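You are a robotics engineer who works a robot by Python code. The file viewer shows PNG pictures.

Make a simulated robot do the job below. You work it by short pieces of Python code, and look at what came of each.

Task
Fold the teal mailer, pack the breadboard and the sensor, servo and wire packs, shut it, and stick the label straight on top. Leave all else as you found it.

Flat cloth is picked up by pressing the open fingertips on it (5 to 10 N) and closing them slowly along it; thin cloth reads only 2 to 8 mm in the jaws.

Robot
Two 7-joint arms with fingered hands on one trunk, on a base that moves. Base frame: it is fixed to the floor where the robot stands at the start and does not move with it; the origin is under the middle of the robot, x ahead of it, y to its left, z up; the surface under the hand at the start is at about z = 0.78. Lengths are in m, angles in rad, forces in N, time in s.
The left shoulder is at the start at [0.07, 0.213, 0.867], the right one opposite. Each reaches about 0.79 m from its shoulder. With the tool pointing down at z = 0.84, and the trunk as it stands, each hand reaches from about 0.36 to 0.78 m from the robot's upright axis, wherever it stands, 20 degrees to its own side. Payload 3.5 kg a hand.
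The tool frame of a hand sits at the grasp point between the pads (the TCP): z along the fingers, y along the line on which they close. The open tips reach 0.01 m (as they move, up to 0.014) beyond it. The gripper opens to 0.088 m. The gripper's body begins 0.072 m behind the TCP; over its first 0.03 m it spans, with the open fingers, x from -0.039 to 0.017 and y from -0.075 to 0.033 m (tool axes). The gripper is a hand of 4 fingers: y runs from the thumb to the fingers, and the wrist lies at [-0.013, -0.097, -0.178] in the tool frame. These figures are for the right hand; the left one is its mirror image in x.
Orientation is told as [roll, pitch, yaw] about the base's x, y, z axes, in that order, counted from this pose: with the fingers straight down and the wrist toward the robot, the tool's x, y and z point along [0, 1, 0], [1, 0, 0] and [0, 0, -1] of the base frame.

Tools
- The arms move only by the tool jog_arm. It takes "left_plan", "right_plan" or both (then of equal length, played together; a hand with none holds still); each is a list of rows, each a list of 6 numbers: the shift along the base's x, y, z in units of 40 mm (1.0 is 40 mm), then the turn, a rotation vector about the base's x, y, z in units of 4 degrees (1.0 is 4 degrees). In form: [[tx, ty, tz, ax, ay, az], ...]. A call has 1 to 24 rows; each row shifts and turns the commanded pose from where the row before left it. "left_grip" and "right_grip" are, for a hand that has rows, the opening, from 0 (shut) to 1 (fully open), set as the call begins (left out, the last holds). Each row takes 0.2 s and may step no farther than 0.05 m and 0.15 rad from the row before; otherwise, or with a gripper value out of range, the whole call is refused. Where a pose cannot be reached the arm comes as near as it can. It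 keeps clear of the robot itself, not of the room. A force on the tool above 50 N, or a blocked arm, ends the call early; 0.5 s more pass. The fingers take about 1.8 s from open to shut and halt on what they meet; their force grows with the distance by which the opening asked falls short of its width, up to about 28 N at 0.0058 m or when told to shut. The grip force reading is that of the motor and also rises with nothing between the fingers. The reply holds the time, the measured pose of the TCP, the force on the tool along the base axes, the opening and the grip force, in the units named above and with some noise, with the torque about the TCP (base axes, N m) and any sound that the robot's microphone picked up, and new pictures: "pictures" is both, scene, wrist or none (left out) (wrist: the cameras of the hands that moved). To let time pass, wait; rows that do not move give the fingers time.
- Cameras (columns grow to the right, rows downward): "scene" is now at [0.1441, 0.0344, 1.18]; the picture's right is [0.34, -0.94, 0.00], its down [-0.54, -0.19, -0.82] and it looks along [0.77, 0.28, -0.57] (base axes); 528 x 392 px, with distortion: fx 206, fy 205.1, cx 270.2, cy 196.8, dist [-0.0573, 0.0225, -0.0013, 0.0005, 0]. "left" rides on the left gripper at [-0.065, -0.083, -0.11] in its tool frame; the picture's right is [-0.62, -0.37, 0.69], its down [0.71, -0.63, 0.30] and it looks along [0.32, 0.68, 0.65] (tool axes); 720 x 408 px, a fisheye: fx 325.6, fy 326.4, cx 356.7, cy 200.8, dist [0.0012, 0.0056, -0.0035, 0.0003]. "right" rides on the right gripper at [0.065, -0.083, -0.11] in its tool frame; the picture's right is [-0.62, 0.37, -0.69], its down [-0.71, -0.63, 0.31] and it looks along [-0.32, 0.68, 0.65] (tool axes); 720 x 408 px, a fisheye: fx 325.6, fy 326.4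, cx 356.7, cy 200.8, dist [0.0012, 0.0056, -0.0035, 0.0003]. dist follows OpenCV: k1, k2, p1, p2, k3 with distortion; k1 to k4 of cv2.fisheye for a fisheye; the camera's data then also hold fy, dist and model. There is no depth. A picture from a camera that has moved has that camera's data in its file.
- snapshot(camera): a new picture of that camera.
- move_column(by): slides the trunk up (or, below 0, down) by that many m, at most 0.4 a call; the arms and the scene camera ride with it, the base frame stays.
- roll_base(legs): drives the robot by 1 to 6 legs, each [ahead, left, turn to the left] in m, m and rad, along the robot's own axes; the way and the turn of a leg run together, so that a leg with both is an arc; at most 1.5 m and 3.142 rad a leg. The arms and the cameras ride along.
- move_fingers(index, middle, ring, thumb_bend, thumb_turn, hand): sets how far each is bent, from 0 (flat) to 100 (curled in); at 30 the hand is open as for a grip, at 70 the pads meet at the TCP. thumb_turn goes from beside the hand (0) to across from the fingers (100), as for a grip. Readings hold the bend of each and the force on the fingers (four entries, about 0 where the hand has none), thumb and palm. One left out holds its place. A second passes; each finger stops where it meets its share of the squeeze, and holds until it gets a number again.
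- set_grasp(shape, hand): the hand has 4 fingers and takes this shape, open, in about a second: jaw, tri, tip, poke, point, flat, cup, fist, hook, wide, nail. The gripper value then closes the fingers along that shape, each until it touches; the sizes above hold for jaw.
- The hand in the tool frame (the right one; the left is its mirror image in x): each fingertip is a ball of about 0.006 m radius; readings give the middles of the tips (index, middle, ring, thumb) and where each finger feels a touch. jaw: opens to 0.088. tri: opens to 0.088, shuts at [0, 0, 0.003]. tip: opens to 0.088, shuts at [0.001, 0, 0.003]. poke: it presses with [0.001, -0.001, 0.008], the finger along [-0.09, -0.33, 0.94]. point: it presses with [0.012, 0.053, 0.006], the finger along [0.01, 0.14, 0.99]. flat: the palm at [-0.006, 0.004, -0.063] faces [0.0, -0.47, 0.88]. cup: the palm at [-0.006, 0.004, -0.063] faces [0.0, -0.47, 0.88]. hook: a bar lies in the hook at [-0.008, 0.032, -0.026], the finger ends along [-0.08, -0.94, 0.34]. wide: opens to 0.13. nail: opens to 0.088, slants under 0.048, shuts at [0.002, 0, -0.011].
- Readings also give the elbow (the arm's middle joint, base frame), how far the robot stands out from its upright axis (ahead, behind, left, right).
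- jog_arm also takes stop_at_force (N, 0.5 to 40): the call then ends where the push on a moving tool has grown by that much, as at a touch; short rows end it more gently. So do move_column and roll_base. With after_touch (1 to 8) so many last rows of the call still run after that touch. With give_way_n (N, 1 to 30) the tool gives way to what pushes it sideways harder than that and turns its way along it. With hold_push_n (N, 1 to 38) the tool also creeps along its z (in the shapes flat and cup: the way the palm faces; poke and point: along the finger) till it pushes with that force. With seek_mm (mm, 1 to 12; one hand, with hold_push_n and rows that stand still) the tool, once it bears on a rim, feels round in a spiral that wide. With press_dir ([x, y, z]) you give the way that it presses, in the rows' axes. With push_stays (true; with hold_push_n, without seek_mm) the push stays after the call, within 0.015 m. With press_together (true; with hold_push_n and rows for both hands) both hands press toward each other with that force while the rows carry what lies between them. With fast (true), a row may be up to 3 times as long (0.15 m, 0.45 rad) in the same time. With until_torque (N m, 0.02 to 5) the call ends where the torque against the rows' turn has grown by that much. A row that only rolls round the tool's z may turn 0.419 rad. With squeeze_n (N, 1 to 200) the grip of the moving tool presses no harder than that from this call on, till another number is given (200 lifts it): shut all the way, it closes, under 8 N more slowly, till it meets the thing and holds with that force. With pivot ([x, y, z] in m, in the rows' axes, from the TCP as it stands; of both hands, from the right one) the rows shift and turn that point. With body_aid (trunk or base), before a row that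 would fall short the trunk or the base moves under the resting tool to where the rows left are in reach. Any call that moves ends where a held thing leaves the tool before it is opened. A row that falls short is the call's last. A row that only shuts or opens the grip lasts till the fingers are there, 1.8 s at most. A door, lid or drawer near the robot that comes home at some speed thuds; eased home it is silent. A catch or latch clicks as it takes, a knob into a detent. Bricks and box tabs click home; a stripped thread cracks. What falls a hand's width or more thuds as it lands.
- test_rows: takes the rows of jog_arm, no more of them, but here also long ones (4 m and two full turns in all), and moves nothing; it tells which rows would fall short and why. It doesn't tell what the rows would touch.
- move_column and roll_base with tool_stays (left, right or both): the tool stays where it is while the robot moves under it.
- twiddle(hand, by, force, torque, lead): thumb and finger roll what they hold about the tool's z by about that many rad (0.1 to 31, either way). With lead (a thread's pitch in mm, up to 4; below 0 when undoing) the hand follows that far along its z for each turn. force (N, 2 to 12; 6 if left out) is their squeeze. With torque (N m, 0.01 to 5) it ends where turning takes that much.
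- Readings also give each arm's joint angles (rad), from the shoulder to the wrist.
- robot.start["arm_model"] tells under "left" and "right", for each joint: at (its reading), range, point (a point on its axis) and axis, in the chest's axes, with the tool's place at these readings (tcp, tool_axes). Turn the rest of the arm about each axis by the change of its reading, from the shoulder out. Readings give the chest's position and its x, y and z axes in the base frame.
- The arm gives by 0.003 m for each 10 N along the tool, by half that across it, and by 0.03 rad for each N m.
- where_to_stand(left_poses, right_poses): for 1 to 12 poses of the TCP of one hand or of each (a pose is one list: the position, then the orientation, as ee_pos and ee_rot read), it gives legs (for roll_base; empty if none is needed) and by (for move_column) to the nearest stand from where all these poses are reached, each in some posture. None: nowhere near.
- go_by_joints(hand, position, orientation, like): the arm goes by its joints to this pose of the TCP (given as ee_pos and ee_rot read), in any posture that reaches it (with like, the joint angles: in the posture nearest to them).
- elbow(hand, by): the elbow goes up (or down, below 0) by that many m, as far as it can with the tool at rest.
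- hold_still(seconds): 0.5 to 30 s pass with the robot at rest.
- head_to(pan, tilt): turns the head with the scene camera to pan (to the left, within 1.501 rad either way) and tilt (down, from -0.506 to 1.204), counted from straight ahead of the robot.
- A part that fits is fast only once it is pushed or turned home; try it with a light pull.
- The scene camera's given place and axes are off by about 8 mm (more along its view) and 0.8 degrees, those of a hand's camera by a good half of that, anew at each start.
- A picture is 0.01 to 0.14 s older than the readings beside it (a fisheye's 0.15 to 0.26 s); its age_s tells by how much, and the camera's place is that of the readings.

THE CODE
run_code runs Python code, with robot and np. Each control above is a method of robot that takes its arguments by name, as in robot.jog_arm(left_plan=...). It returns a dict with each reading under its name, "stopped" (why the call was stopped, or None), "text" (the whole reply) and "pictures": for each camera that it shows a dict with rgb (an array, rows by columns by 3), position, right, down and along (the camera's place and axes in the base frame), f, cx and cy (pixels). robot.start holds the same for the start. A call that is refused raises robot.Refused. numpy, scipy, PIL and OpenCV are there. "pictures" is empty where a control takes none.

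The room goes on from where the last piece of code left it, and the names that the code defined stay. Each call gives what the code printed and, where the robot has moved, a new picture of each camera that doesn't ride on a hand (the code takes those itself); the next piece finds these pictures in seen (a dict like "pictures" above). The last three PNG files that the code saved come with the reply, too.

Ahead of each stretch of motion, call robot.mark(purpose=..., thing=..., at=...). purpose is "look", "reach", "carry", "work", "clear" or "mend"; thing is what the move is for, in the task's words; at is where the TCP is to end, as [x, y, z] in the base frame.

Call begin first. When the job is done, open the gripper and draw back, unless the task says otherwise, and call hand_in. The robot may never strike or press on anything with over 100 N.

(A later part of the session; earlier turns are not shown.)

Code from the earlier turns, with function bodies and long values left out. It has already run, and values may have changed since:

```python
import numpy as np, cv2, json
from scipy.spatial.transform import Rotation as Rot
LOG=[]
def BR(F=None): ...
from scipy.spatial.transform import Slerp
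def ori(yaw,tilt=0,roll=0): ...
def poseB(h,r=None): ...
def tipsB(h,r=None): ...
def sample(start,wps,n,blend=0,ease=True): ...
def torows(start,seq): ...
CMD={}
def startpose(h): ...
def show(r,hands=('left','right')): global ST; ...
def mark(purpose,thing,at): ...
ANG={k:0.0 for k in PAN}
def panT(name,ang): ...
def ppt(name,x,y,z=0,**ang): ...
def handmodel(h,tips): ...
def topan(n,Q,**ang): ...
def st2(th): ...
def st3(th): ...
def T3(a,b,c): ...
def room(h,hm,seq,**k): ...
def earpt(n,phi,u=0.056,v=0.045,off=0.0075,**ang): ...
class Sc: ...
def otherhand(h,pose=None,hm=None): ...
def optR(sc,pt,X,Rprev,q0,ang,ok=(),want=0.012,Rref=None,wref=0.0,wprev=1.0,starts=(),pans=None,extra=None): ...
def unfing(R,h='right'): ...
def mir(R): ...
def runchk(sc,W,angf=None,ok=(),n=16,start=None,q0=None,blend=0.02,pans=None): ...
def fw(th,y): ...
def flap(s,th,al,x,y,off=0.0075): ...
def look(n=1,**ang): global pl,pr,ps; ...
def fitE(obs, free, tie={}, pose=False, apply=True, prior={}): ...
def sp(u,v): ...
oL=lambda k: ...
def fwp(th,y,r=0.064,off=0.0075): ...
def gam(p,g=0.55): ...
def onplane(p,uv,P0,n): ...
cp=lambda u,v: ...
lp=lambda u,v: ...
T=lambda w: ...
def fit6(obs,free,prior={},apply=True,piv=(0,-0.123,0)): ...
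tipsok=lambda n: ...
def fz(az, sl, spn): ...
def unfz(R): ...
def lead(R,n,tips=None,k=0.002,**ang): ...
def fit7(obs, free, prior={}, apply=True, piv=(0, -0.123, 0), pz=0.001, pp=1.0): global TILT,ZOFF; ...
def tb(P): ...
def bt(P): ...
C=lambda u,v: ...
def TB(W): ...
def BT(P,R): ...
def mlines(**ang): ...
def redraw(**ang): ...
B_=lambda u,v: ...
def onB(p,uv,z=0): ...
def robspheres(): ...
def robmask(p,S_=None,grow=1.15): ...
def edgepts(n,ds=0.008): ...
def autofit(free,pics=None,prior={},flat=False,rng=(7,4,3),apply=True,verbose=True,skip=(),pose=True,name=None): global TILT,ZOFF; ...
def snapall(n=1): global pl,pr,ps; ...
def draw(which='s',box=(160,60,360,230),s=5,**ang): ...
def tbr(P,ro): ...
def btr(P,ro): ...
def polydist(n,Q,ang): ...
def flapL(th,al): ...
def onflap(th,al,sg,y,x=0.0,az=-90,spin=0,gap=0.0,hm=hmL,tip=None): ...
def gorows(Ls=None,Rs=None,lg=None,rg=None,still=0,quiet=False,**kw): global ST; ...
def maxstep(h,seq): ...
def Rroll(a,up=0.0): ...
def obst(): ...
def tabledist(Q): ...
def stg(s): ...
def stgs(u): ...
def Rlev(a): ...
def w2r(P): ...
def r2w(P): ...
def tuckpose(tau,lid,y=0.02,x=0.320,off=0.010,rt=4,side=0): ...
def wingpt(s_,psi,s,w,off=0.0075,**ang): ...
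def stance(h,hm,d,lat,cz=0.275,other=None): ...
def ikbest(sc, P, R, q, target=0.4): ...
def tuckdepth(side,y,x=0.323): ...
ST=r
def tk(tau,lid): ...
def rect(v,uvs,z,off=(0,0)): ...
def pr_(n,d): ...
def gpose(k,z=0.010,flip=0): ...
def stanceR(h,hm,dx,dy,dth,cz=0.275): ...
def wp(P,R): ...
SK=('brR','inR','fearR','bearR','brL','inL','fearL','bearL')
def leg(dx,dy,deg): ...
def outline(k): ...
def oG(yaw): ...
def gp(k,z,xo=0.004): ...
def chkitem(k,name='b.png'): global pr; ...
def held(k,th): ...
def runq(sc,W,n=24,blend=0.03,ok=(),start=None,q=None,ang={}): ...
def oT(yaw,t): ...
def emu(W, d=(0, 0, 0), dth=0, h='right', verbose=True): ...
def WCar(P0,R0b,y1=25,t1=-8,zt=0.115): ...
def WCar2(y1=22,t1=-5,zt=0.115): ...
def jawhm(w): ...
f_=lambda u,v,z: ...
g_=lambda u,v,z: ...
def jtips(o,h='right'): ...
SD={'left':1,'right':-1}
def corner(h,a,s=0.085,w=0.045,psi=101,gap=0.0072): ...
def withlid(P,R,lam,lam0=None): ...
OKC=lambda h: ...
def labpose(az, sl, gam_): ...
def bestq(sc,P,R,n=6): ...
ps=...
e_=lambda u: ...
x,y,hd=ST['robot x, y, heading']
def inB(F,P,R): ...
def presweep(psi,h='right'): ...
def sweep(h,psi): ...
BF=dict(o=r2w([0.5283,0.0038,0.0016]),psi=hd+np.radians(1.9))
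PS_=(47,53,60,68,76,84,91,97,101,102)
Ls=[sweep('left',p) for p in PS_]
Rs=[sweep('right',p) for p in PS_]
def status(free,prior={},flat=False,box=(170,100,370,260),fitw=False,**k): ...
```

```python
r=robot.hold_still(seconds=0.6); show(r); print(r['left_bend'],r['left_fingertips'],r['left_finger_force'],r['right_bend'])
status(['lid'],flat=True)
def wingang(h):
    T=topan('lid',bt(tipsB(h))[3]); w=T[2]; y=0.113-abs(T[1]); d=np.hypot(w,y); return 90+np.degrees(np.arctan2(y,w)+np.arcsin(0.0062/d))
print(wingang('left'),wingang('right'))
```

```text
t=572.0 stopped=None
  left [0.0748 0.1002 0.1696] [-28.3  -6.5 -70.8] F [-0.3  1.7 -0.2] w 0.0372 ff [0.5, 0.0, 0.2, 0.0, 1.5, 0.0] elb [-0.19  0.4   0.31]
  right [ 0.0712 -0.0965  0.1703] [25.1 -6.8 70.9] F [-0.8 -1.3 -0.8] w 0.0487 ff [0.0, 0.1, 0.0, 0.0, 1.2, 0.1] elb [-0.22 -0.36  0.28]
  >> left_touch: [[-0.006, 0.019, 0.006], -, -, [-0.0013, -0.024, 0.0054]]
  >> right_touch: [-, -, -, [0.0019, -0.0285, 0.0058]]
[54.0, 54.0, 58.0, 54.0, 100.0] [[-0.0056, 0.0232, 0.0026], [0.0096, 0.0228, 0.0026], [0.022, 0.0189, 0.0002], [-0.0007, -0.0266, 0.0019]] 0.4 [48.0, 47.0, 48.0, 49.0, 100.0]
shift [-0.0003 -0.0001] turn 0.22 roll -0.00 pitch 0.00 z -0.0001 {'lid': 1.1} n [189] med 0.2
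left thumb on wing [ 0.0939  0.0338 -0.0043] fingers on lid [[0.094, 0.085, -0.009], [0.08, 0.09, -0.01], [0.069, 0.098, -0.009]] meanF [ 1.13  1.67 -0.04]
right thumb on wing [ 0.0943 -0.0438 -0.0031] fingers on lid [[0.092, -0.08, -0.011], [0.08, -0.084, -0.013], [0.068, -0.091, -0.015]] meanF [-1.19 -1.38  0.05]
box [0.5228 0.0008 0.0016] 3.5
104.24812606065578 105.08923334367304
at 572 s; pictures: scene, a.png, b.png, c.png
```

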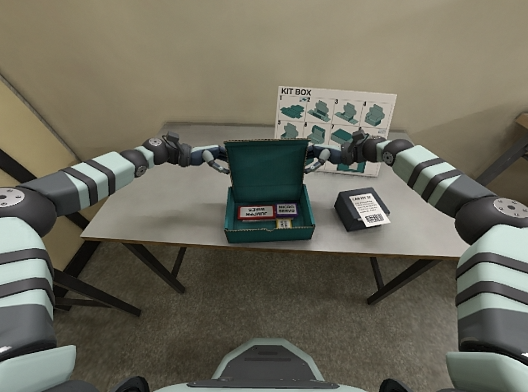

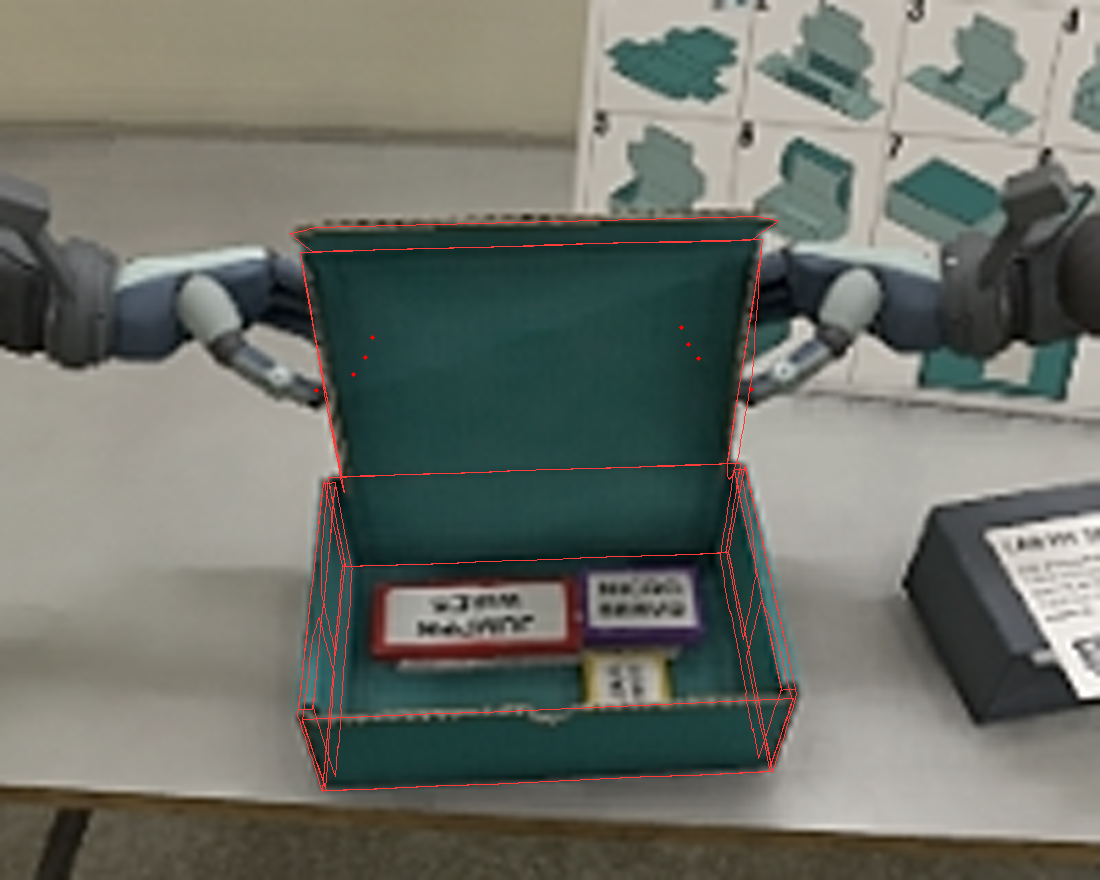

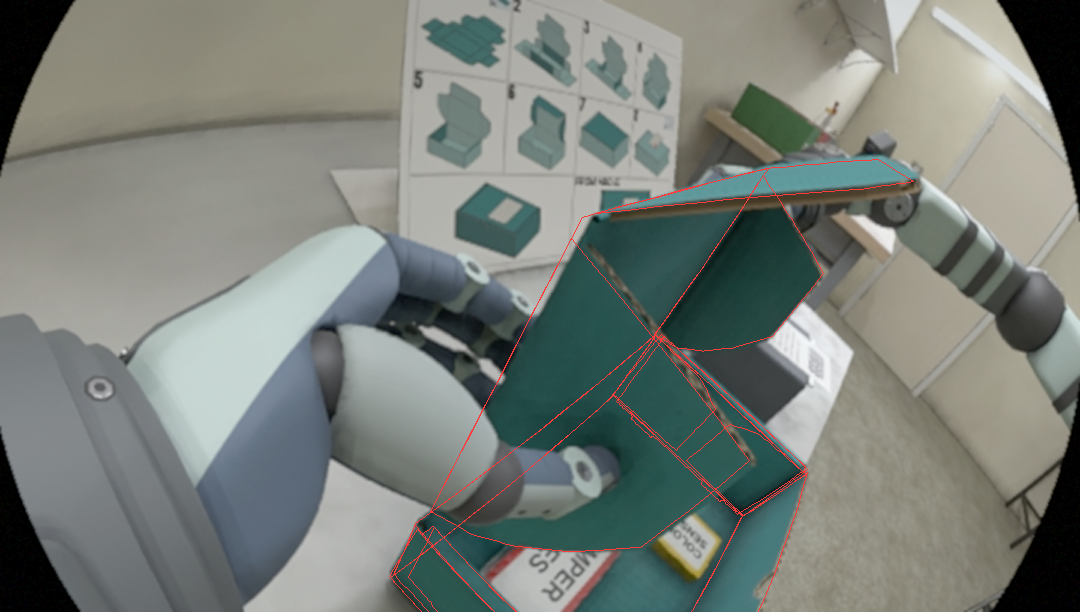

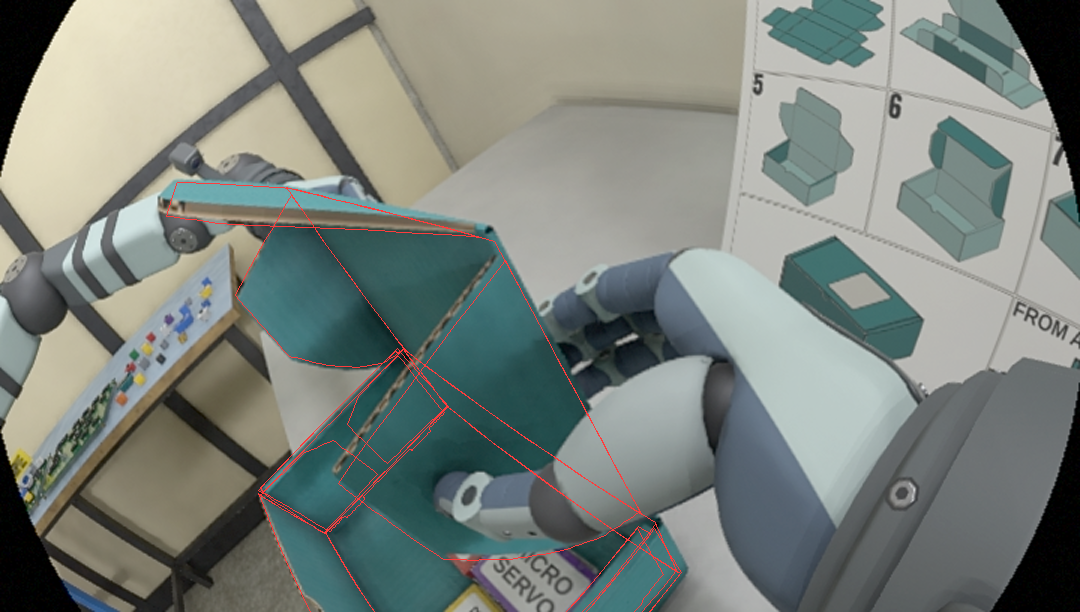

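```python
CMD.clear(); HA={h:startpose(h) for h in SD}; BFA=dict(BF); AA=dict(ANG); lam0=ANG['lid']
def lidarc(h,lam,drift=0.006):
    P,R=withlid(*HA[h],lam,lam0); Rl,_=panT('lid',{'lid':lam}); return P-Rl[:,0]*drift*np.clip((lam-lam0)/35,0,1)**0.8,R
LS=(2.5,4.5,7,10,13,16.5,20,23.5,27,30,32)
Ls=[lidarc('left',l) for l in LS]; Rs=[lidarc('right',l) for l in LS]; print(maxstep('left',Ls))
mark('work','teal mailer lid',lidarc('right',50)[0])
r=gorows(Ls,Rs,still=2,stop_at_force=7)
ANG.update(lid=31,wingL=103,wingR=103)
status(['back','lid'],prior={'back':(88,2)},rng=(10,5,3)); print(wingang('left'),wingang('right'))
```

```text
(np.float64(0.006), np.float64(0.061))
t=574.8 stopped=None
  left [0.0315 0.0992 0.1499] [-30.3  20.3 -55.7] F [0.7 1.4 2.1] w 0.0376 ff [1.5, 0.0, 0.0, 0.0, 1.5, 0.1] elb [-0.23  0.44  0.32]
  right [ 0.0266 -0.098   0.1466] [26.8 21.  57.4] F [ 1.2 -1.7  2.2] w 0.0446 ff [1.0, 0.0, 0.2, 0.0, 1.4, 0.0] elb [-0.27 -0.41  0.25]
  >> left_touch: [[-0.0051, 0.0208, 0.0053], -, -, [-0.0017, -0.0237, 0.0059]]
  >> right_touch: [[0.006, 0.0255, 0.0059], -, -, [0.0024, -0.0261, 0.0054]]
  >> left joints allow a turn about the tool's z of: [0.873, -2.793]
  >> right joints allow a turn about the tool's z of: [2.094, -0.873]
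shift [-0.0064 -0.0003] turn -0.06 roll 0.16 pitch 0.01 z 0.0000 {'back': 88.1, 'lid': 25.2} n [182] med 0.1
left thumb on wing [ 0.0817  0.0367 -0.0072] fingers on lid [[0.086, 0.084, -0.006], [0.073, 0.09, -0.009], [0.062, 0.098, -0.009]] meanF [0.56 1.73 2.57]
right thumb on wing [ 0.0814 -0.0441 -0.0055] fingers on lid [[0.085, -0.08, -0.007], [0.072, -0.086, -0.007], [0.061, -0.095, -0.007]] meanF [ 0.7  -1.86  2.26]
box [0.5164 0.0001 0.0016] 3.4
101.47420073599682 103.90969344015345
at 575 s; pictures: scene, a.png, b.png, c.png
```

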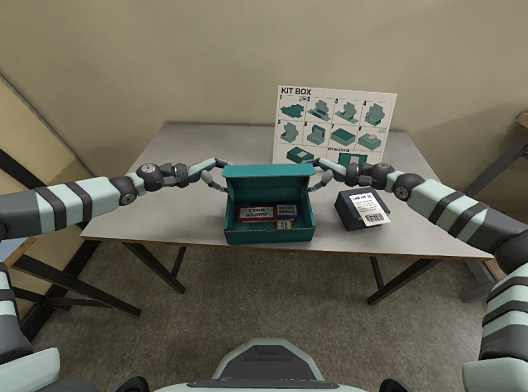

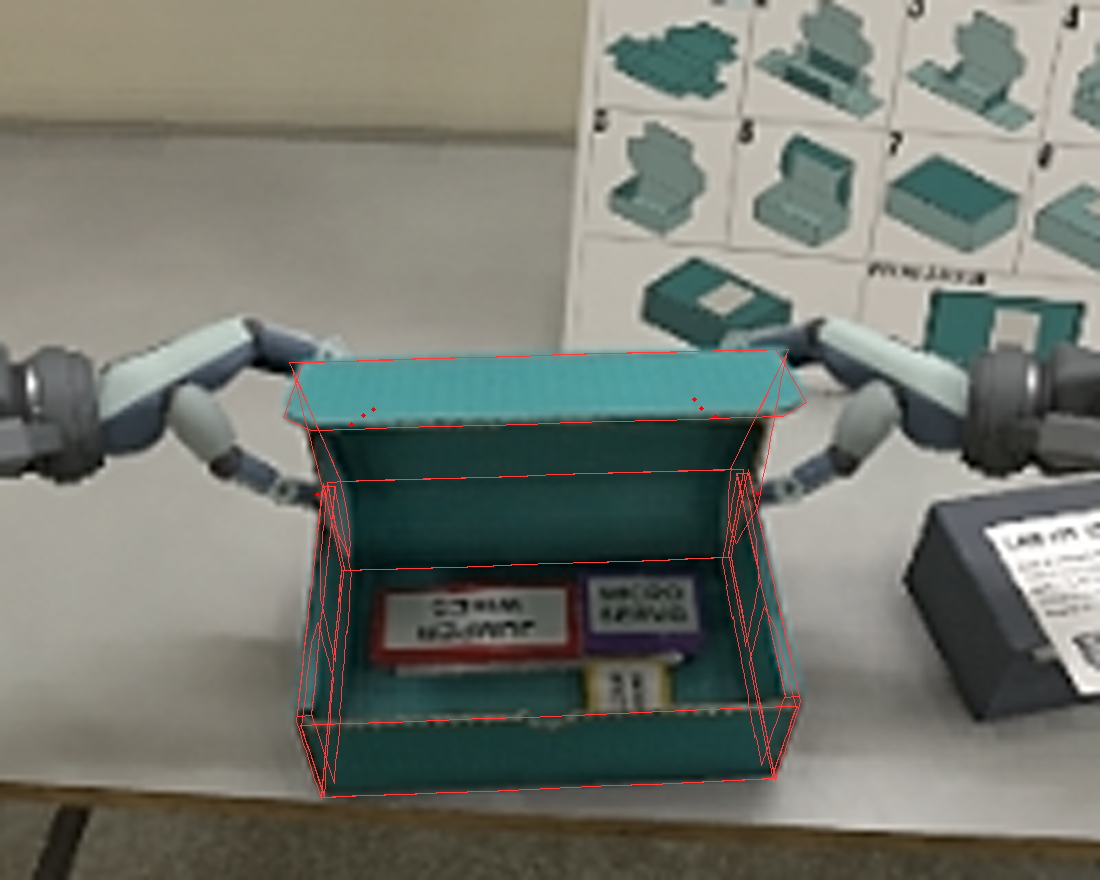

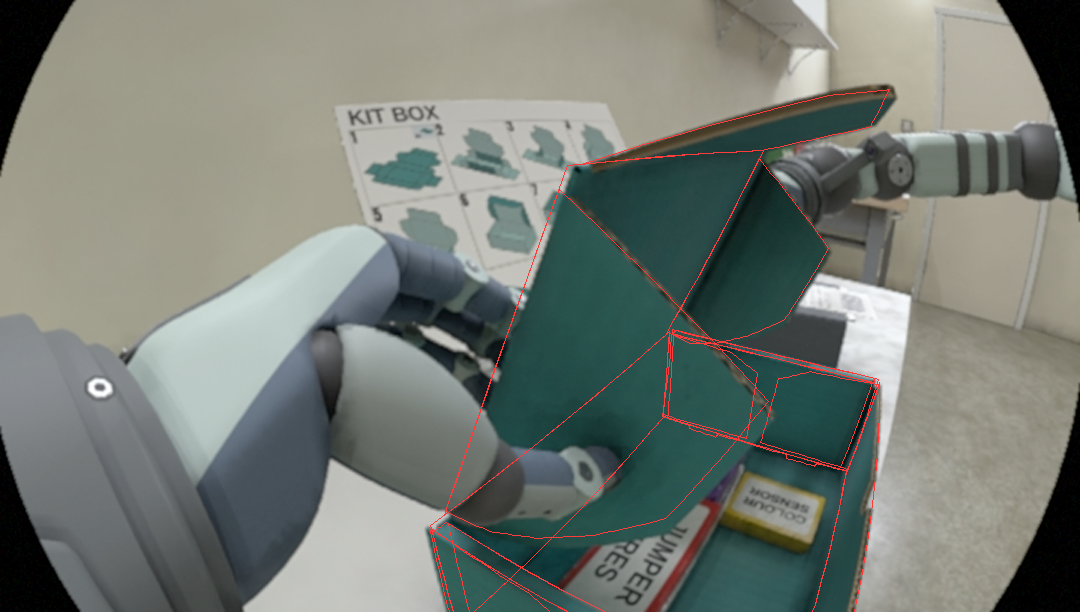

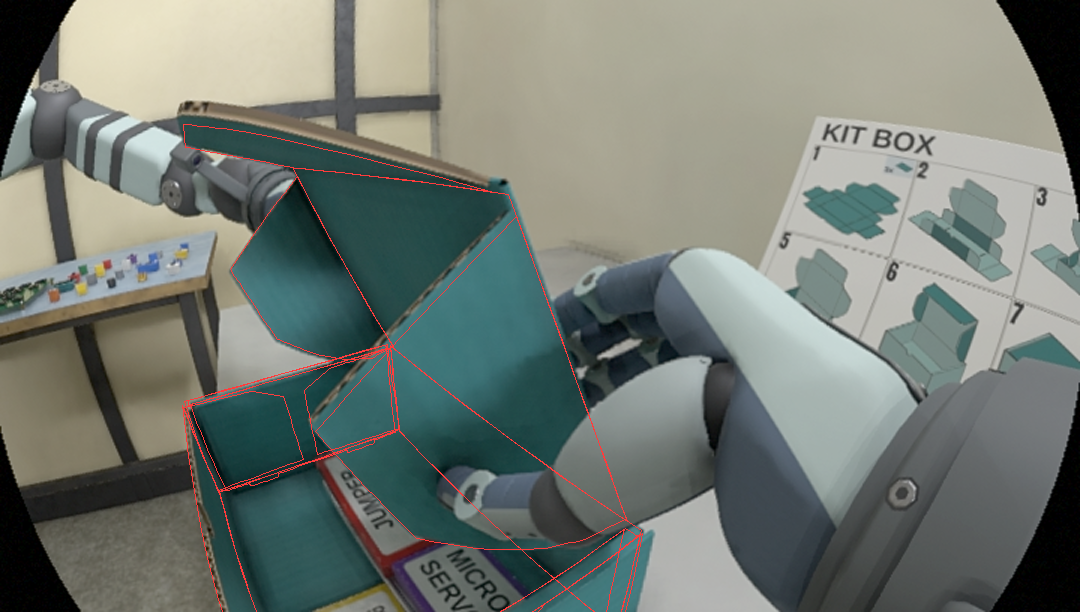

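```python
HA={h:startpose(h) for h in SD}; lam0=ANG['lid']
LS=(26.5,28.5,31,34,37,40,43,46,48.5,50.5,51.5)
Ls=[lidarc('left',l,0.004) for l in LS]; Rs=[lidarc('right',l,0.004) for l in LS]
for h,S_ in (('left',Ls),('right',Rs)):
    sc=Sc(h,handmodel(h,ST[h+'_fingertips'])); q,e,mg,D=sc.ev(*S_[-1],np.array(ST[h+'_joint angles']),{'lid':51.5},OKC(h)); print(h,e,mg.min().round(2),sc.worst(D,4))
r=gorows(Ls,Rs,still=2,stop_at_force=7)
ANG.update(lid=50)
status(['back','lid','tuck'],prior={'back':(88.5,2)},rng=(10,5,3),flat=True); print(wingang('left'),wingang('right'))
```

```text
left 2.6763173691170046e-05 0.79 [(6.3, 'lid', 'idx'), (10.5, 'wingL', 'ringtip'), (12.4, 'brL', 'thumbtip'), (13.0, 'inL', 'thumbtip')]
right 7.38450983428431e-06 0.89 [(8.8, 'brR', 'thumbtip'), (9.7, 'lid', 'idx'), (9.7, 'inR', 'thumbtip'), (10.3, 'outR', 'thumb')]
t=577.6 stopped=None
  left [0.0138 0.0989 0.1209] [-39.5  42.1 -38.4] F [-1.2  1.2  0.7] w 0.0376 ff [1.2, 0.1, 0.1, 0.1, 1.5, 0.0] elb [-0.23  0.45  0.29]
  right [ 0.0103 -0.0976  0.1163] [36.  43.8 41.1] F [-0.8 -1.3  1.5] w 0.0461 ff [1.4, 0.0, 0.3, 0.0, 1.6, 0.1] elb [-0.29 -0.43  0.23]
  >> left_touch: [[-0.0058, 0.0197, 0.006], -, -, [-0.0015, -0.0246, 0.0061]]
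  >> right_touch: [[0.0063, 0.0243, 0.0054], -, [-0.0212, 0.0179, 0.0015], [0.0011, -0.0268, 0.0058]]
  >> left joints allow a turn about the tool's z of: [2.793, -5.061]
  >> right joints allow a turn about the tool's z of: [3.142, -2.967]
shift [-0.0007 -0.0002] turn 0.16 roll 0.01 pitch 0.00 z 0.0000 {'back': 88.5, 'lid': 49.8, 'tuck': 48.9} n [224] med 0.14
left thumb on wing [ 0.0763  0.0368 -0.0063] fingers on lid [[0.082, 0.083, -0.006], [0.069, 0.089, -0.009], [0.058, 0.097, -0.009]] meanF [-0.24  1.31  1.76]
right thumb on wing [ 0.0758 -0.0464 -0.0063] fingers on lid [[0.082, -0.08, -0.006], [0.069, -0.086, -0.007], [0.058, -0.095, -0.007]] meanF [-0.32 -1.61  2.05]
box [ 0.5157 -0.0002  0.0016] 3.6
102.81035085755741 102.86129374948008
at 578 s; pictures: scene, a.png, b.png, c.png
```

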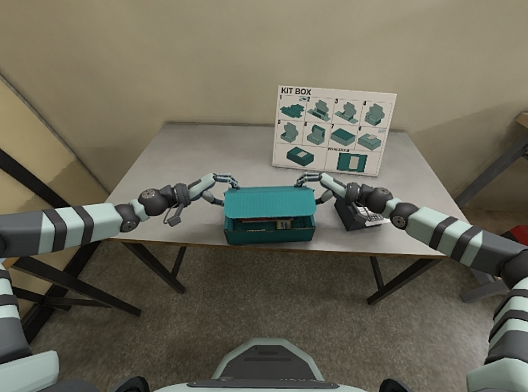

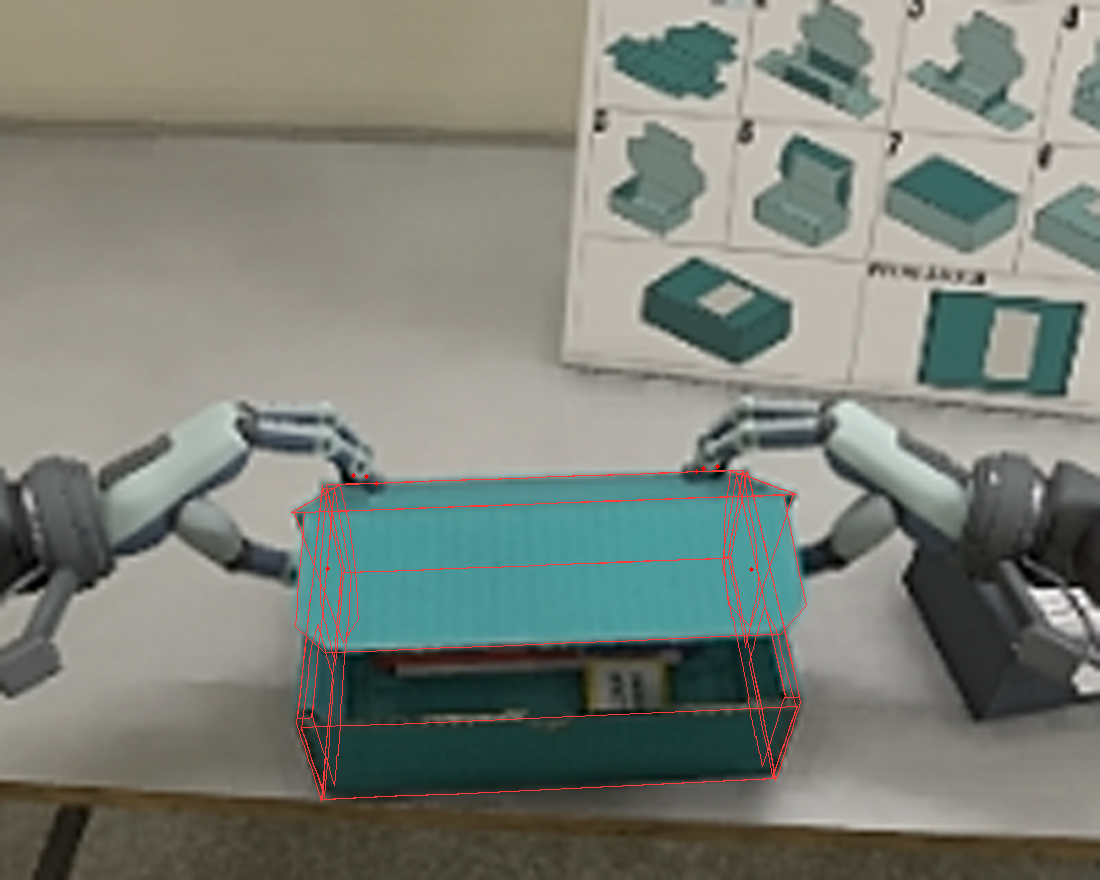

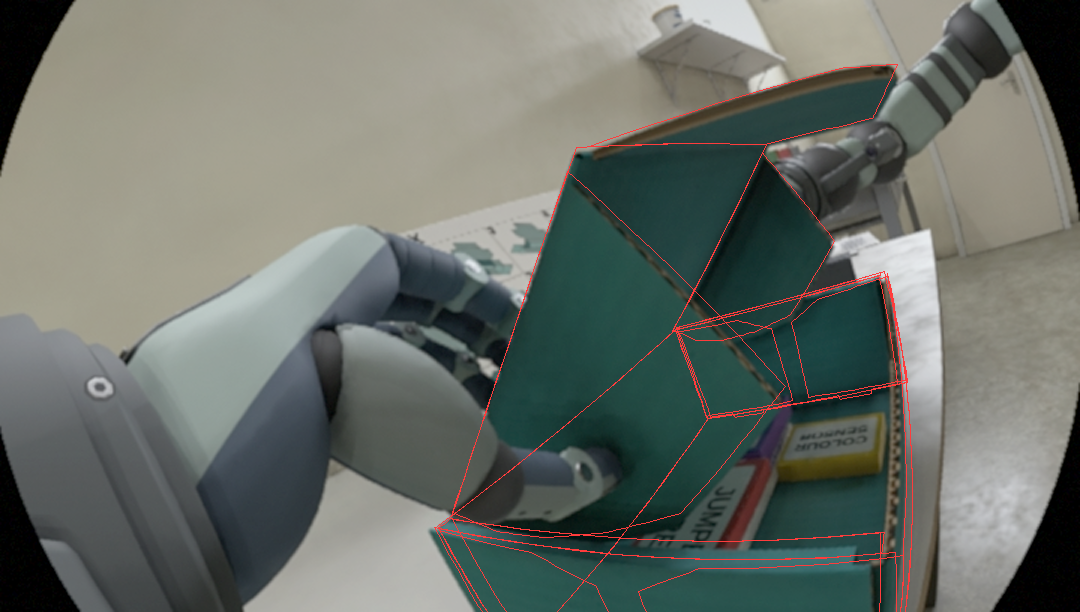

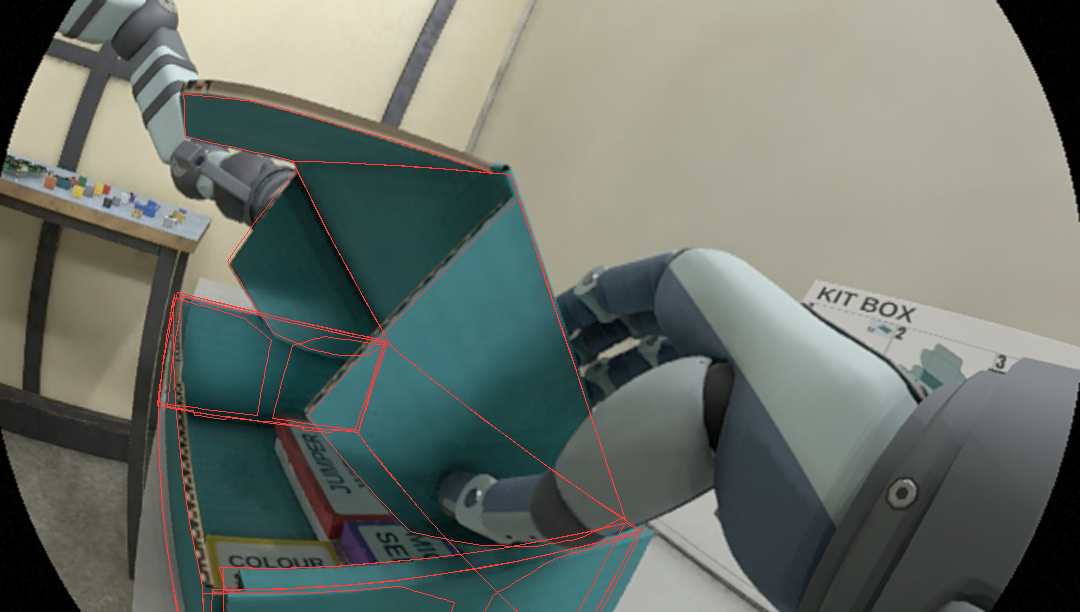

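```python
lamB=ANG['lid']; Rl,tl=panT('lid',{})
def onlid(h,s,y,ang=60,o=0.056,lam=None,off=0.0062):
    Rl,tl=panT('lid',{} if lam is None else {'lid':lam}); sd=SD[h]; a=np.radians(ang)
    z=Rl@np.array([0,-sd*np.cos(a),np.sin(a)]); yv=Rl@np.array([0,-sd*np.sin(a),-np.cos(a)]); R=np.c_[np.cross(yv,z),yv,z]
    return Rl@np.array([0.157+s,y,-off])+tl-R@jtips(o,h)[0],R
def pivot(h,Rend,dtip,tip0,tip1,us,ut):
    P0,R0_=startpose(h); X0=P0+R0_@tip0; S=Slerp([0,1],Rot.from_matrix([R0_,Rend])); out=[]
    for u,v in zip(us,ut):
        R=S(u).as_matrix(); out.append((X0+dtip*u-R@(tip0+(tip1-tip0)*v),R))
    return out
oL=0.056; us=np.array([0.08,0.25,0.46,0.68,0.88,1.0]); ut=np.array([0.1,0.35,0.6,0.8,0.95,1.0])
RLh=onlid('left',0.082,0.08)[1]; tL0=np.array(ST['left_fingertips'][0]); tR0=np.array(ST['right_fingertips'][0])
Lp=pivot('left',RLh,np.array([0,-0.003,0]),tL0,jtips(oL,'left')[0],us,ut)
Rp_=pivot('right',onlid('right',0.082,-0.08,55)[1],np.array([0,0.0025,0]),tR0,tR0,us,ut)
print(maxstep('left',Lp),maxstep('right',Rp_))
AW={'wingL':89,'wingR':89}
for h,S_,hm in (('left',Lp,handmodel('left',jtips(oL,'left'))),('right',Rp_,handmodel('right',ST['right_fingertips']))):
    sc=Sc(h,hm); q=np.array(ST[h+'_joint angles'])
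    for P,R in S_:
        q,e,mg,D=sc.ev(P,R,q,AW,OKC(h)); print(h,round(e,4),mg.min().round(2),sc.worst(D,2),(topan('lid',P+R@jtips(oL if h=='left' else 0.045,h)[3])).round(3))
    if h=='left':
        for lam in (65,80,91):
            q,e,mg,D=sc.ev(*withlid(*S_[-1],lam),q,{**AW,'lid':lam,'tuck':95},OKC(h)[1:]); print('  lid',lam,round(e,4),mg.min().round(2),sc.worst(D,2))
# tuck poses
TJ=jtips(0.0865)
def tuckR(tau,tilt,lam=None,a=0.047,y=0.008):
    an={'tuck':tau} if lam is None else {'tuck':tau,'lid':lam}; R=ori(0,tilt,3)
    return ppt('tuck',0.31+a,y,-0.0065,**an)-R@TJ[3],R
for t in (-12,-10,-8,-6):
    P,R=tuckR(107,t); print(t,(topan('lid',P+TJ[:3]@R.T)-[0.157,0,0]).round(4).tolist())
```

```text
(np.float64(0.003), np.float64(0.151)) (np.float64(0.003), np.float64(0.146))
left 0.0 0.83 [(7.9, 'brL', 'thumbtip'), (8.9, 'inL', 'thumbtip')] [0.233 0.118 0.044]
left 0.0 0.88 [(9.1, 'brL', 'thumbtip'), (9.9, 'outL', 'thumbtip')] [0.233 0.123 0.043]
left 0.0 0.89 [(12.3, 'brL', 'thumbtip'), (12.8, 'outL', 'thumbtip')] [0.234 0.129 0.04 ]
left 0.0001 0.89 [(12.5, 'lid', 'idx'), (17.4, 'brL', 'thumbtip')] [0.234 0.135 0.036]
left 0.0001 0.8 [(12.0, 'lid', 'idx'), (22.5, 'brL', 'thumbtip')] [0.233 0.14  0.031]
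left 0.0 0.66 [(11.9, 'lid', 'idx'), (25.5, 'brL', 'thumbtip')] [0.232 0.142 0.028]
  lid 65 0.0 0.77 [(11.8, 'outL', 'thumbtip'), (11.9, 'lid', 'idx')]
  lid 80 0.0001 0.69 [(10.2, 'outL', 'thumbtip'), (11.9, 'lid', 'idx')]
  lid 91 0.0 0.66 [(10.2, 'outL', 'thumbtip'), (11.9, 'lid', 'idx')]
right 0.0 0.94 [(5.3, 'wingR', 'thumb'), (8.4, 'lid', 'idx')] [ 0.233 -0.109  0.044]
right 0.0 1.04 [(9.5, 'lid', 'idx'), (9.6, 'wingR', 'thumb')] [ 0.234 -0.112  0.041]
right 0.0 1.03 [(10.7, 'lid', 'idx'), (12.9, 'brR', 'thumbtip')] [ 0.234 -0.117  0.037]
right 0.0001 0.84 [(11.8, 'lid', 'idx'), (16.2, 'brR', 'thumbtip')] [ 0.234 -0.121  0.032]
right 0.0001 0.65 [(12.6, 'lid', 'idx'), (19.3, 'brR', 'thumbtip')] [ 0.233 -0.124  0.028]
right 0.0 0.52 [(12.6, 'lid', 'mid'), (21.3, 'brR', 'thumbtip')] [ 0.233 -0.126  0.025]
-12 [[0.0582, 0.0133, -0.0016], [0.0579, -0.0009, -0.001], [0.0582, -0.0151, -0.0034]]
-10 [[0.06, 0.0133, -0.0046], [0.0596, -0.0009, -0.004], [0.06, -0.0151, -0.0064]]
-8 [[0.0618, 0.0133, -0.0076], [0.0614, -0.0009, -0.007], [0.0619, -0.0151, -0.0093]]
-6 [[0.0638, 0.0133, -0.0105], [0.0633, -0.0009, -0.0099], [0.0639, -0.0151, -0.0122]]
at 578 s; pictures: none, as the robot has not moved
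```

```python
us=np.array([0.07,0.21,0.39,0.58,0.76,0.91,1.0]); ut=np.array([0.1,0.35,0.6,0.8,0.95,1.0,1.0])
Lp=pivot('left',RLh,np.array([0,-0.003,0]),tL0,jtips(oL,'left')[0],us,ut)
Rp_=pivot('right',onlid('right',0.082,-0.08,55)[1],np.array([0,0.0025,0]),tR0,tR0,us,ut)
nl=-Rl[:,2]; Pe,Re=Rp_[-1]
Rp_+=[(Pe+nl*d+[0,-d*0.4,0],Re) for d in (0.004,0.011,0.018)]; Lp+=[Lp[-1]]*3
print(maxstep('left',Lp),maxstep('right',Rp_))
mark('work','teal mailer lid',Rp_[-1][0])
r=gorows(Lp,Rp_,lg=oL/0.088,still=2)
ANG.update(wingL=89,wingR=89)
status(['back','lid','tuck'],prior={'back':(88.5,2)},rng=(10,5,3),flat=True)
```

```text
(np.float64(0.003), np.float64(0.131)) (np.float64(0.008), np.float64(0.126))
t=581.0 stopped=None
  left [0.0193 0.1109 0.1242] [-68.6  21.8 -45.8] F [2.1 0.1 3.4] w 0.0562 ff [0.0, 3.4, 0.0, 0.1, 0.1, 0.1] elb [-0.17  0.37  0.28]
  right [ 0.0301 -0.1096  0.1364] [65.3 25.5 47.2] F [ 0.1  0.3 -0.5] w 0.049 ff [0.0, 0.1, 0.0, 0.1, 0.1, 0.1] elb [-0.19 -0.31  0.25]
  >> left_touch: [-, [0.0061, 0.0351, 0.0104], -, -]
  >> left joints allow a turn about the tool's z of: [0.175, -2.967]
  >> right joints allow a turn about the tool's z of: [2.793, 0.0]
shift [-0.0009 -0.0003] turn -0.20 roll 0.00 pitch -0.00 z 0.0001 {'back': 89.1, 'lid': 48.6, 'tuck': 46.9} n [247] med 0.14
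left thumb on wing [ 0.0753  0.0261 -0.0272] fingers on lid [[0.08, 0.08, -0.008], [0.066, 0.079, -0.007], [0.052, 0.083, -0.012]] meanF [1.65 0.65 2.88]
right thumb on wing [ 0.0744 -0.0094 -0.0199] fingers on lid [[0.081, -0.082, -0.025], [0.068, -0.082, -0.026], [0.053, -0.084, -0.029]] meanF [-0.39 -0.06 -0.28]
box [ 0.5149 -0.0006  0.0016] 3.4
at 581 s; pictures: scene, a.png, b.png, c.png
```

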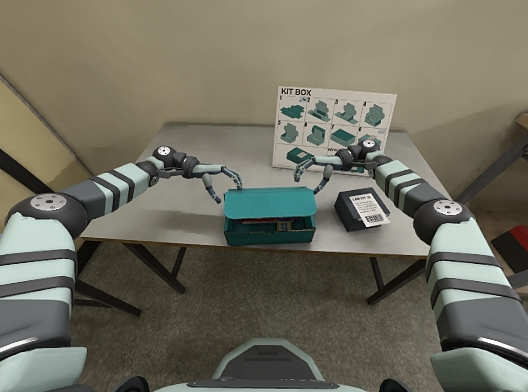

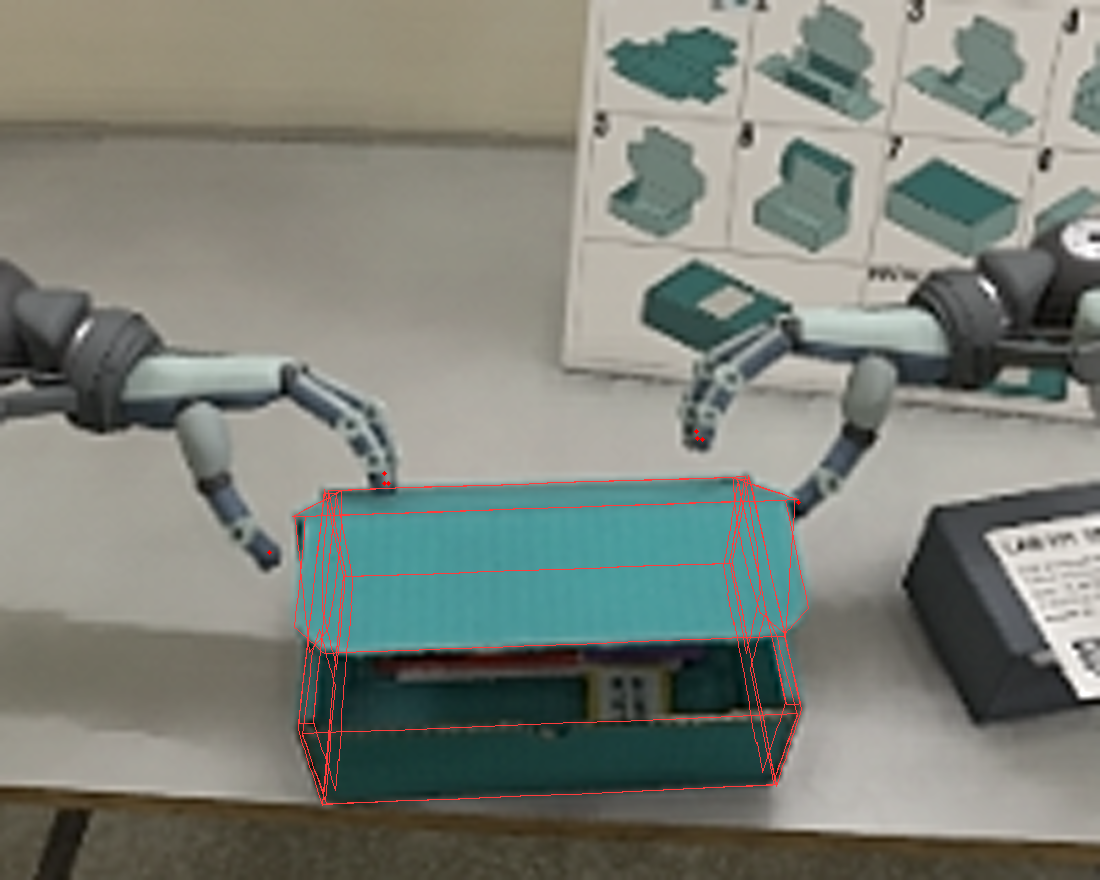

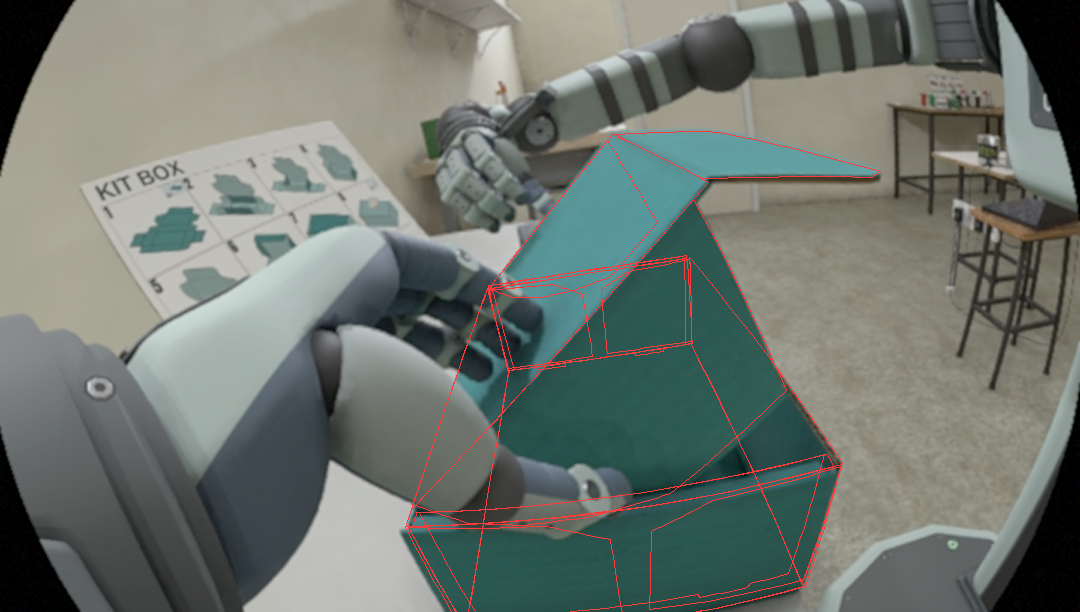

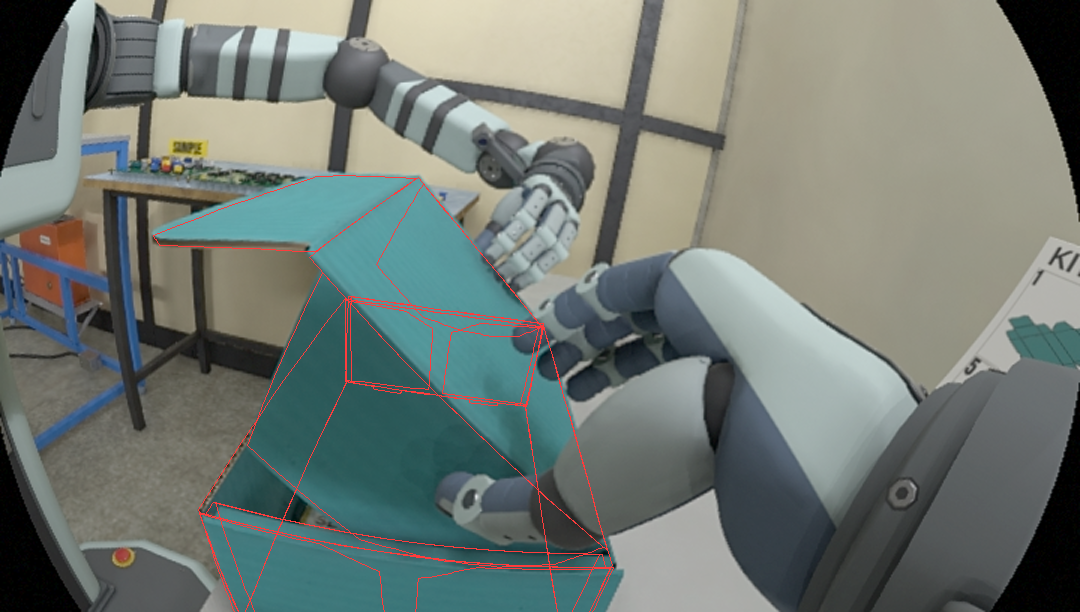

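```python
ANG.update(tuck=48); lamB=ANG['lid']
PR0,RR0=startpose('right'); Pp,Rp=tuckR(36,-9); Rm=Slerp([0,1],Rot.from_matrix([RR0,Rp]))([0.12,0.5,0.9]).as_matrix()
WR=[(PR0+[0.004,-0.012,0.04],Rm[0]),(np.array([0.005,-0.095,0.212]),Rm[1]),(Pp+[0.003,-0.025,0.022],Rm[2]),(Pp,Rp)]
hmO=handmodel('right',TJ); sc=Sc('right',hmO,otherhand('left')); q=runq(sc,WR,n=20,blend=0.02)
for tau in (48,65,85,100,108):
    q,e=ikbest(sc,*tuckR(tau,-9),q); q,e,mg,D=sc.ev(*tuckR(tau,-9),q,{'tuck':tau},[('thumbtip','tuck')]); print(tau,round(e,4),mg.min().round(2),sc.worst(D,3))
for lam in (58,64,68):
    P,R=withlid(*tuckR(108,-9),lam); q,e=ikbest(sc,P,R,q); q,e,mg,D=sc.ev(P,R,q,{'tuck':108,'lid':lam},[('thumbtip','tuck')]+tipsok('lid')); print('lid',lam,round(e,4),mg.min().round(2),sc.worst(D,3),ppt('tuck',0.381,0,tuck=108,lid=lam).round(4))
Rs=sample(startpose('right'),WR,15,0.02); print(maxstep('right',Rs))
print(robot.test_rows(right_plan=torows(startpose('right'),Rs+[tuckR(t,-9) for t in (60,85,108)]+[withlid(*tuckR(108,-9),l) for l in (58,68)]))['text'])
```

```text
[(18.5, 'lid', 'thumbtip'), (13.5, 'tuck', 'thumbtip'), (7.5, 'tuck', 'thumbtip')]
jm 0.3 err 0.0 [ 2.65 -0.05  0.74  1.78  0.56 -0.41  0.22]
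48 0.0 0.4 [(14.9, 'lid', 'midtip'), (16.7, 'tuck', 'thumb'), (54.5, 'other', 'idxtip')]
65 0.0 0.4 [(5.6, 'lid', 'midtip'), (13.7, 'tuck', 'thumb'), (51.0, 'other', 'idxtip')]
85 0.0001 0.4 [(-0.8, 'lid', 'midtip'), (8.4, 'tuck', 'thumb'), (49.1, 'other', 'idxtip')]
100 0.0 0.4 [(-1.9, 'lid', 'midtip'), (3.5, 'tuck', 'thumb'), (48.5, 'other', 'idxtip')]
108 0.0002 0.4 [(-2.5, 'tuck', 'thumb'), (-1.9, 'lid', 'thumb'), (48.5, 'other', 'idxtip')]
lid 58 0.0001 0.4 [(-2.5, 'tuck', 'thumb'), (-1.9, 'lid', 'thumb'), (34.8, 'front', 'thumbtip')] [-0.0665  0.      0.0925]
lid 64 0.0001 0.4 [(-2.5, 'tuck', 'thumb'), (-1.9, 'lid', 'thumb'), (19.2, 'front', 'thumbtip')] [-0.0672  0.      0.0771]
lid 68 0.0 0.4 [(-2.5, 'tuck', 'thumb'), (-1.9, 'lid', 'thumb'), (9.7, 'front', 'thumbtip')] [-0.0668  0.      0.0668]
(np.float64(0.018), np.float64(0.132))
every row is in reach
right fingertips at the last pose, as now bent (base frame): [[0.563, 0.393, 0.887], [0.567, 0.38, 0.887], [0.572, 0.367, 0.889], [0.506, 0.368, 0.877]]
at 581 s; pictures: scene
```

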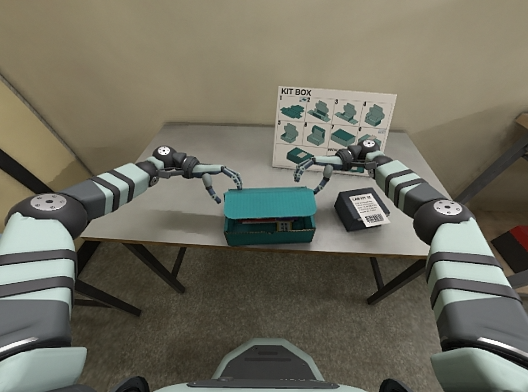

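```python
from scipy.optimize import brentq
def tuckR2(tau,o,gap=0.0085,a=0.047,y=0.008,tmin=-6):
    T=jtips(o); X=ppt('tuck',0.31+a,y,-0.0065,tuck=tau)
    def pose(t): R=ori(0,t,3); return X-R@T[3],R
    def f(t): P,R=pose(t); return (-topan('lid',P+T[:3]@R.T)[:,2]).min()-gap
    t=tmin if f(tmin)>0 else brentq(f,tmin,50); return pose(t)+(t,)
for o in (0.06,0.068):
    sc=Sc('right',handmodel('right',jtips(o)),otherhand('left')); print('o',o)
    for tau in (48,65,85,100,109):
        P,R,t=tuckR2(tau,o); q,e=ikbest(sc,P,R,q); q,e,mg,D=sc.ev(P,R,q,{'tuck':tau},[('thumbtip','tuck')]+tipsok('lid')); print(tau,round(t,1),(topan('lid',P+R@jtips(o)[1])-[0.157,0,0]).round(3),round(e,4),mg.min().round(2),sc.worst(D,3))
```

```text
o 0.06
48 -6 [ 0.129 -0.001 -0.011] 0.0001 0.49 [(17.5, 'lid', 'mid'), (17.7, 'tuck', 'thumb'), (65.8, 'other', 'idxtip')]
65 0.4 [ 0.124 -0.001 -0.009] 0.0 0.49 [(14.2, 'lid', 'mid'), (17.9, 'tuck', 'thumb'), (62.5, 'other', 'idxtip')]
85 7.4 [ 0.115 -0.001 -0.008] 0.0 0.48 [(13.3, 'lid', 'idx'), (17.1, 'tuck', 'thumb'), (58.0, 'other', 'idxtip')]
100 8.8 [ 0.104 -0.001 -0.008] 0.0 0.46 [(13.1, 'lid', 'idx'), (15.3, 'tuck', 'thumb'), (53.5, 'other', 'idxtip')]
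109 7.8 [ 0.095 -0.001 -0.008] 0.0002 0.46 [(13.2, 'tuck', 'thumb'), (13.3, 'lid', 'idx'), (51.0, 'other', 'idxtip')]
o 0.068
48 -6 [ 0.123 -0.001 -0.016] 0.0 0.5 [(17.9, 'tuck', 'thumb'), (22.0, 'lid', 'mid'), (62.3, 'other', 'idxtip')]
65 -4.6 [ 0.113 -0.001 -0.009] 0.0 0.51 [(14.3, 'lid', 'mid'), (17.4, 'tuck', 'thumb'), (57.3, 'other', 'idxtip')]
85 1.3 [ 0.103 -0.001 -0.008] 0.0 0.49 [(13.8, 'lid', 'idx'), (15.7, 'tuck', 'thumb'), (53.4, 'other', 'idxtip')]
100 2.4 [ 0.092 -0.001 -0.009] 0.0002 0.48 [(12.9, 'tuck', 'thumb'), (13.6, 'lid', 'idx'), (50.3, 'other', 'idxtip')]
109 1.6 [ 0.084 -0.001 -0.009] 0.0002 0.47 [(10.3, 'tuck', 'thumb'), (13.7, 'lid', 'idx'), (49.3, 'other', 'idxtip')]
at 581 s; pictures: none, as the robot has not moved
```

```python
oT_=0.068; Pp,Rp,_=tuckR2(37,oT_); Rm=Slerp([0,1],Rot.from_matrix([RR0,Rp]))([0.12,0.5,0.9]).as_matrix()
WR=[(PR0+[0.004,-0.012,0.04],Rm[0]),(np.array([0.0,-0.095,0.212]),Rm[1]),(Pp+[0.003,-0.025,0.022],Rm[2]),(Pp,Rp)]
sc=Sc('right',handmodel('right',jtips(oT_)),otherhand('left')); q=runq(sc,WR,n=20,blend=0.02)
Rs=sample(startpose('right'),WR,15,0.02); print(maxstep('right',Rs))
t=robot.test_rows(right_plan=torows(startpose('right'),Rs))['text']; print(t[:100])
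if 'every row' in t:
    mark('reach','teal mailer tuck flap',Pp)
    r=gorows(Rs=Rs,rg=oT_/0.088)
    status(['lid','tuck'],flat=True,fitw=True); print(topan('tuck',tipsB('right')[3])-[0.31,0,0],r['right_joint angles'])
```

```text
[(17.8, 'lid', 'thumbtip'), (15.3, 'lid', 'thumbtip'), (18.4, 'lid', 'thumbtip'), (12.8, 'tuck', 'thumbtip'), (6.7, 'tuck', 'thumbtip')]
jm 0.3 err 0.0 [ 2.65 -0.    0.82  1.85  0.65 -0.32  0.23]
(np.float64(0.018), np.float64(0.132))
every row is in reach
right fingertips at the last pose, as now bent (base frame): [[0.547, 0.388, 0
t=585.1 stopped=None
  right [-0.0391  0.0066  0.1893] [ 0.4 -6.2  3. ] F [ 0.5 -1.   0.3] w 0.0676 ff [0.0, 0.1, 0.0, 0.0, 0.0, 0.1] elb [-0.31 -0.16  0.53]
  >> left_touch: [-, [0.0062, 0.034, 0.0096], -, -]
  >> right joints allow a turn about the tool's z of: [0.524, -2.269]
shift [-0.0017  0.    ] turn 0.08 roll -0.04 pitch -0.03 z 0.0000 {'lid': 48.1, 'tuck': 46.5} n [216, 113, 76] med 0.26
left thumb on wing [ 0.0729  0.027  -0.0285] fingers on lid [[0.078, 0.081, -0.007], [0.064, 0.082, -0.008], [0.05, 0.084, -0.011]] meanF [0. 0. 0.]
right thumb on wing [ 0.1933 -0.0224  0.1194] fingers on lid [[0.127, 0.012, -0.023], [0.128, -0.002, -0.023], [0.129, -0.016, -0.024]] meanF [0. 0. 0.]
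box [ 0.5132 -0.0007  0.0016] 3.5
[ 0.0456  0.0061 -0.0123] [2.71, -0.04, 0.744, 1.874, 0.543, -0.34, 0.262]
at 585 s; pictures: scene, a.png, b.png, c.png
```

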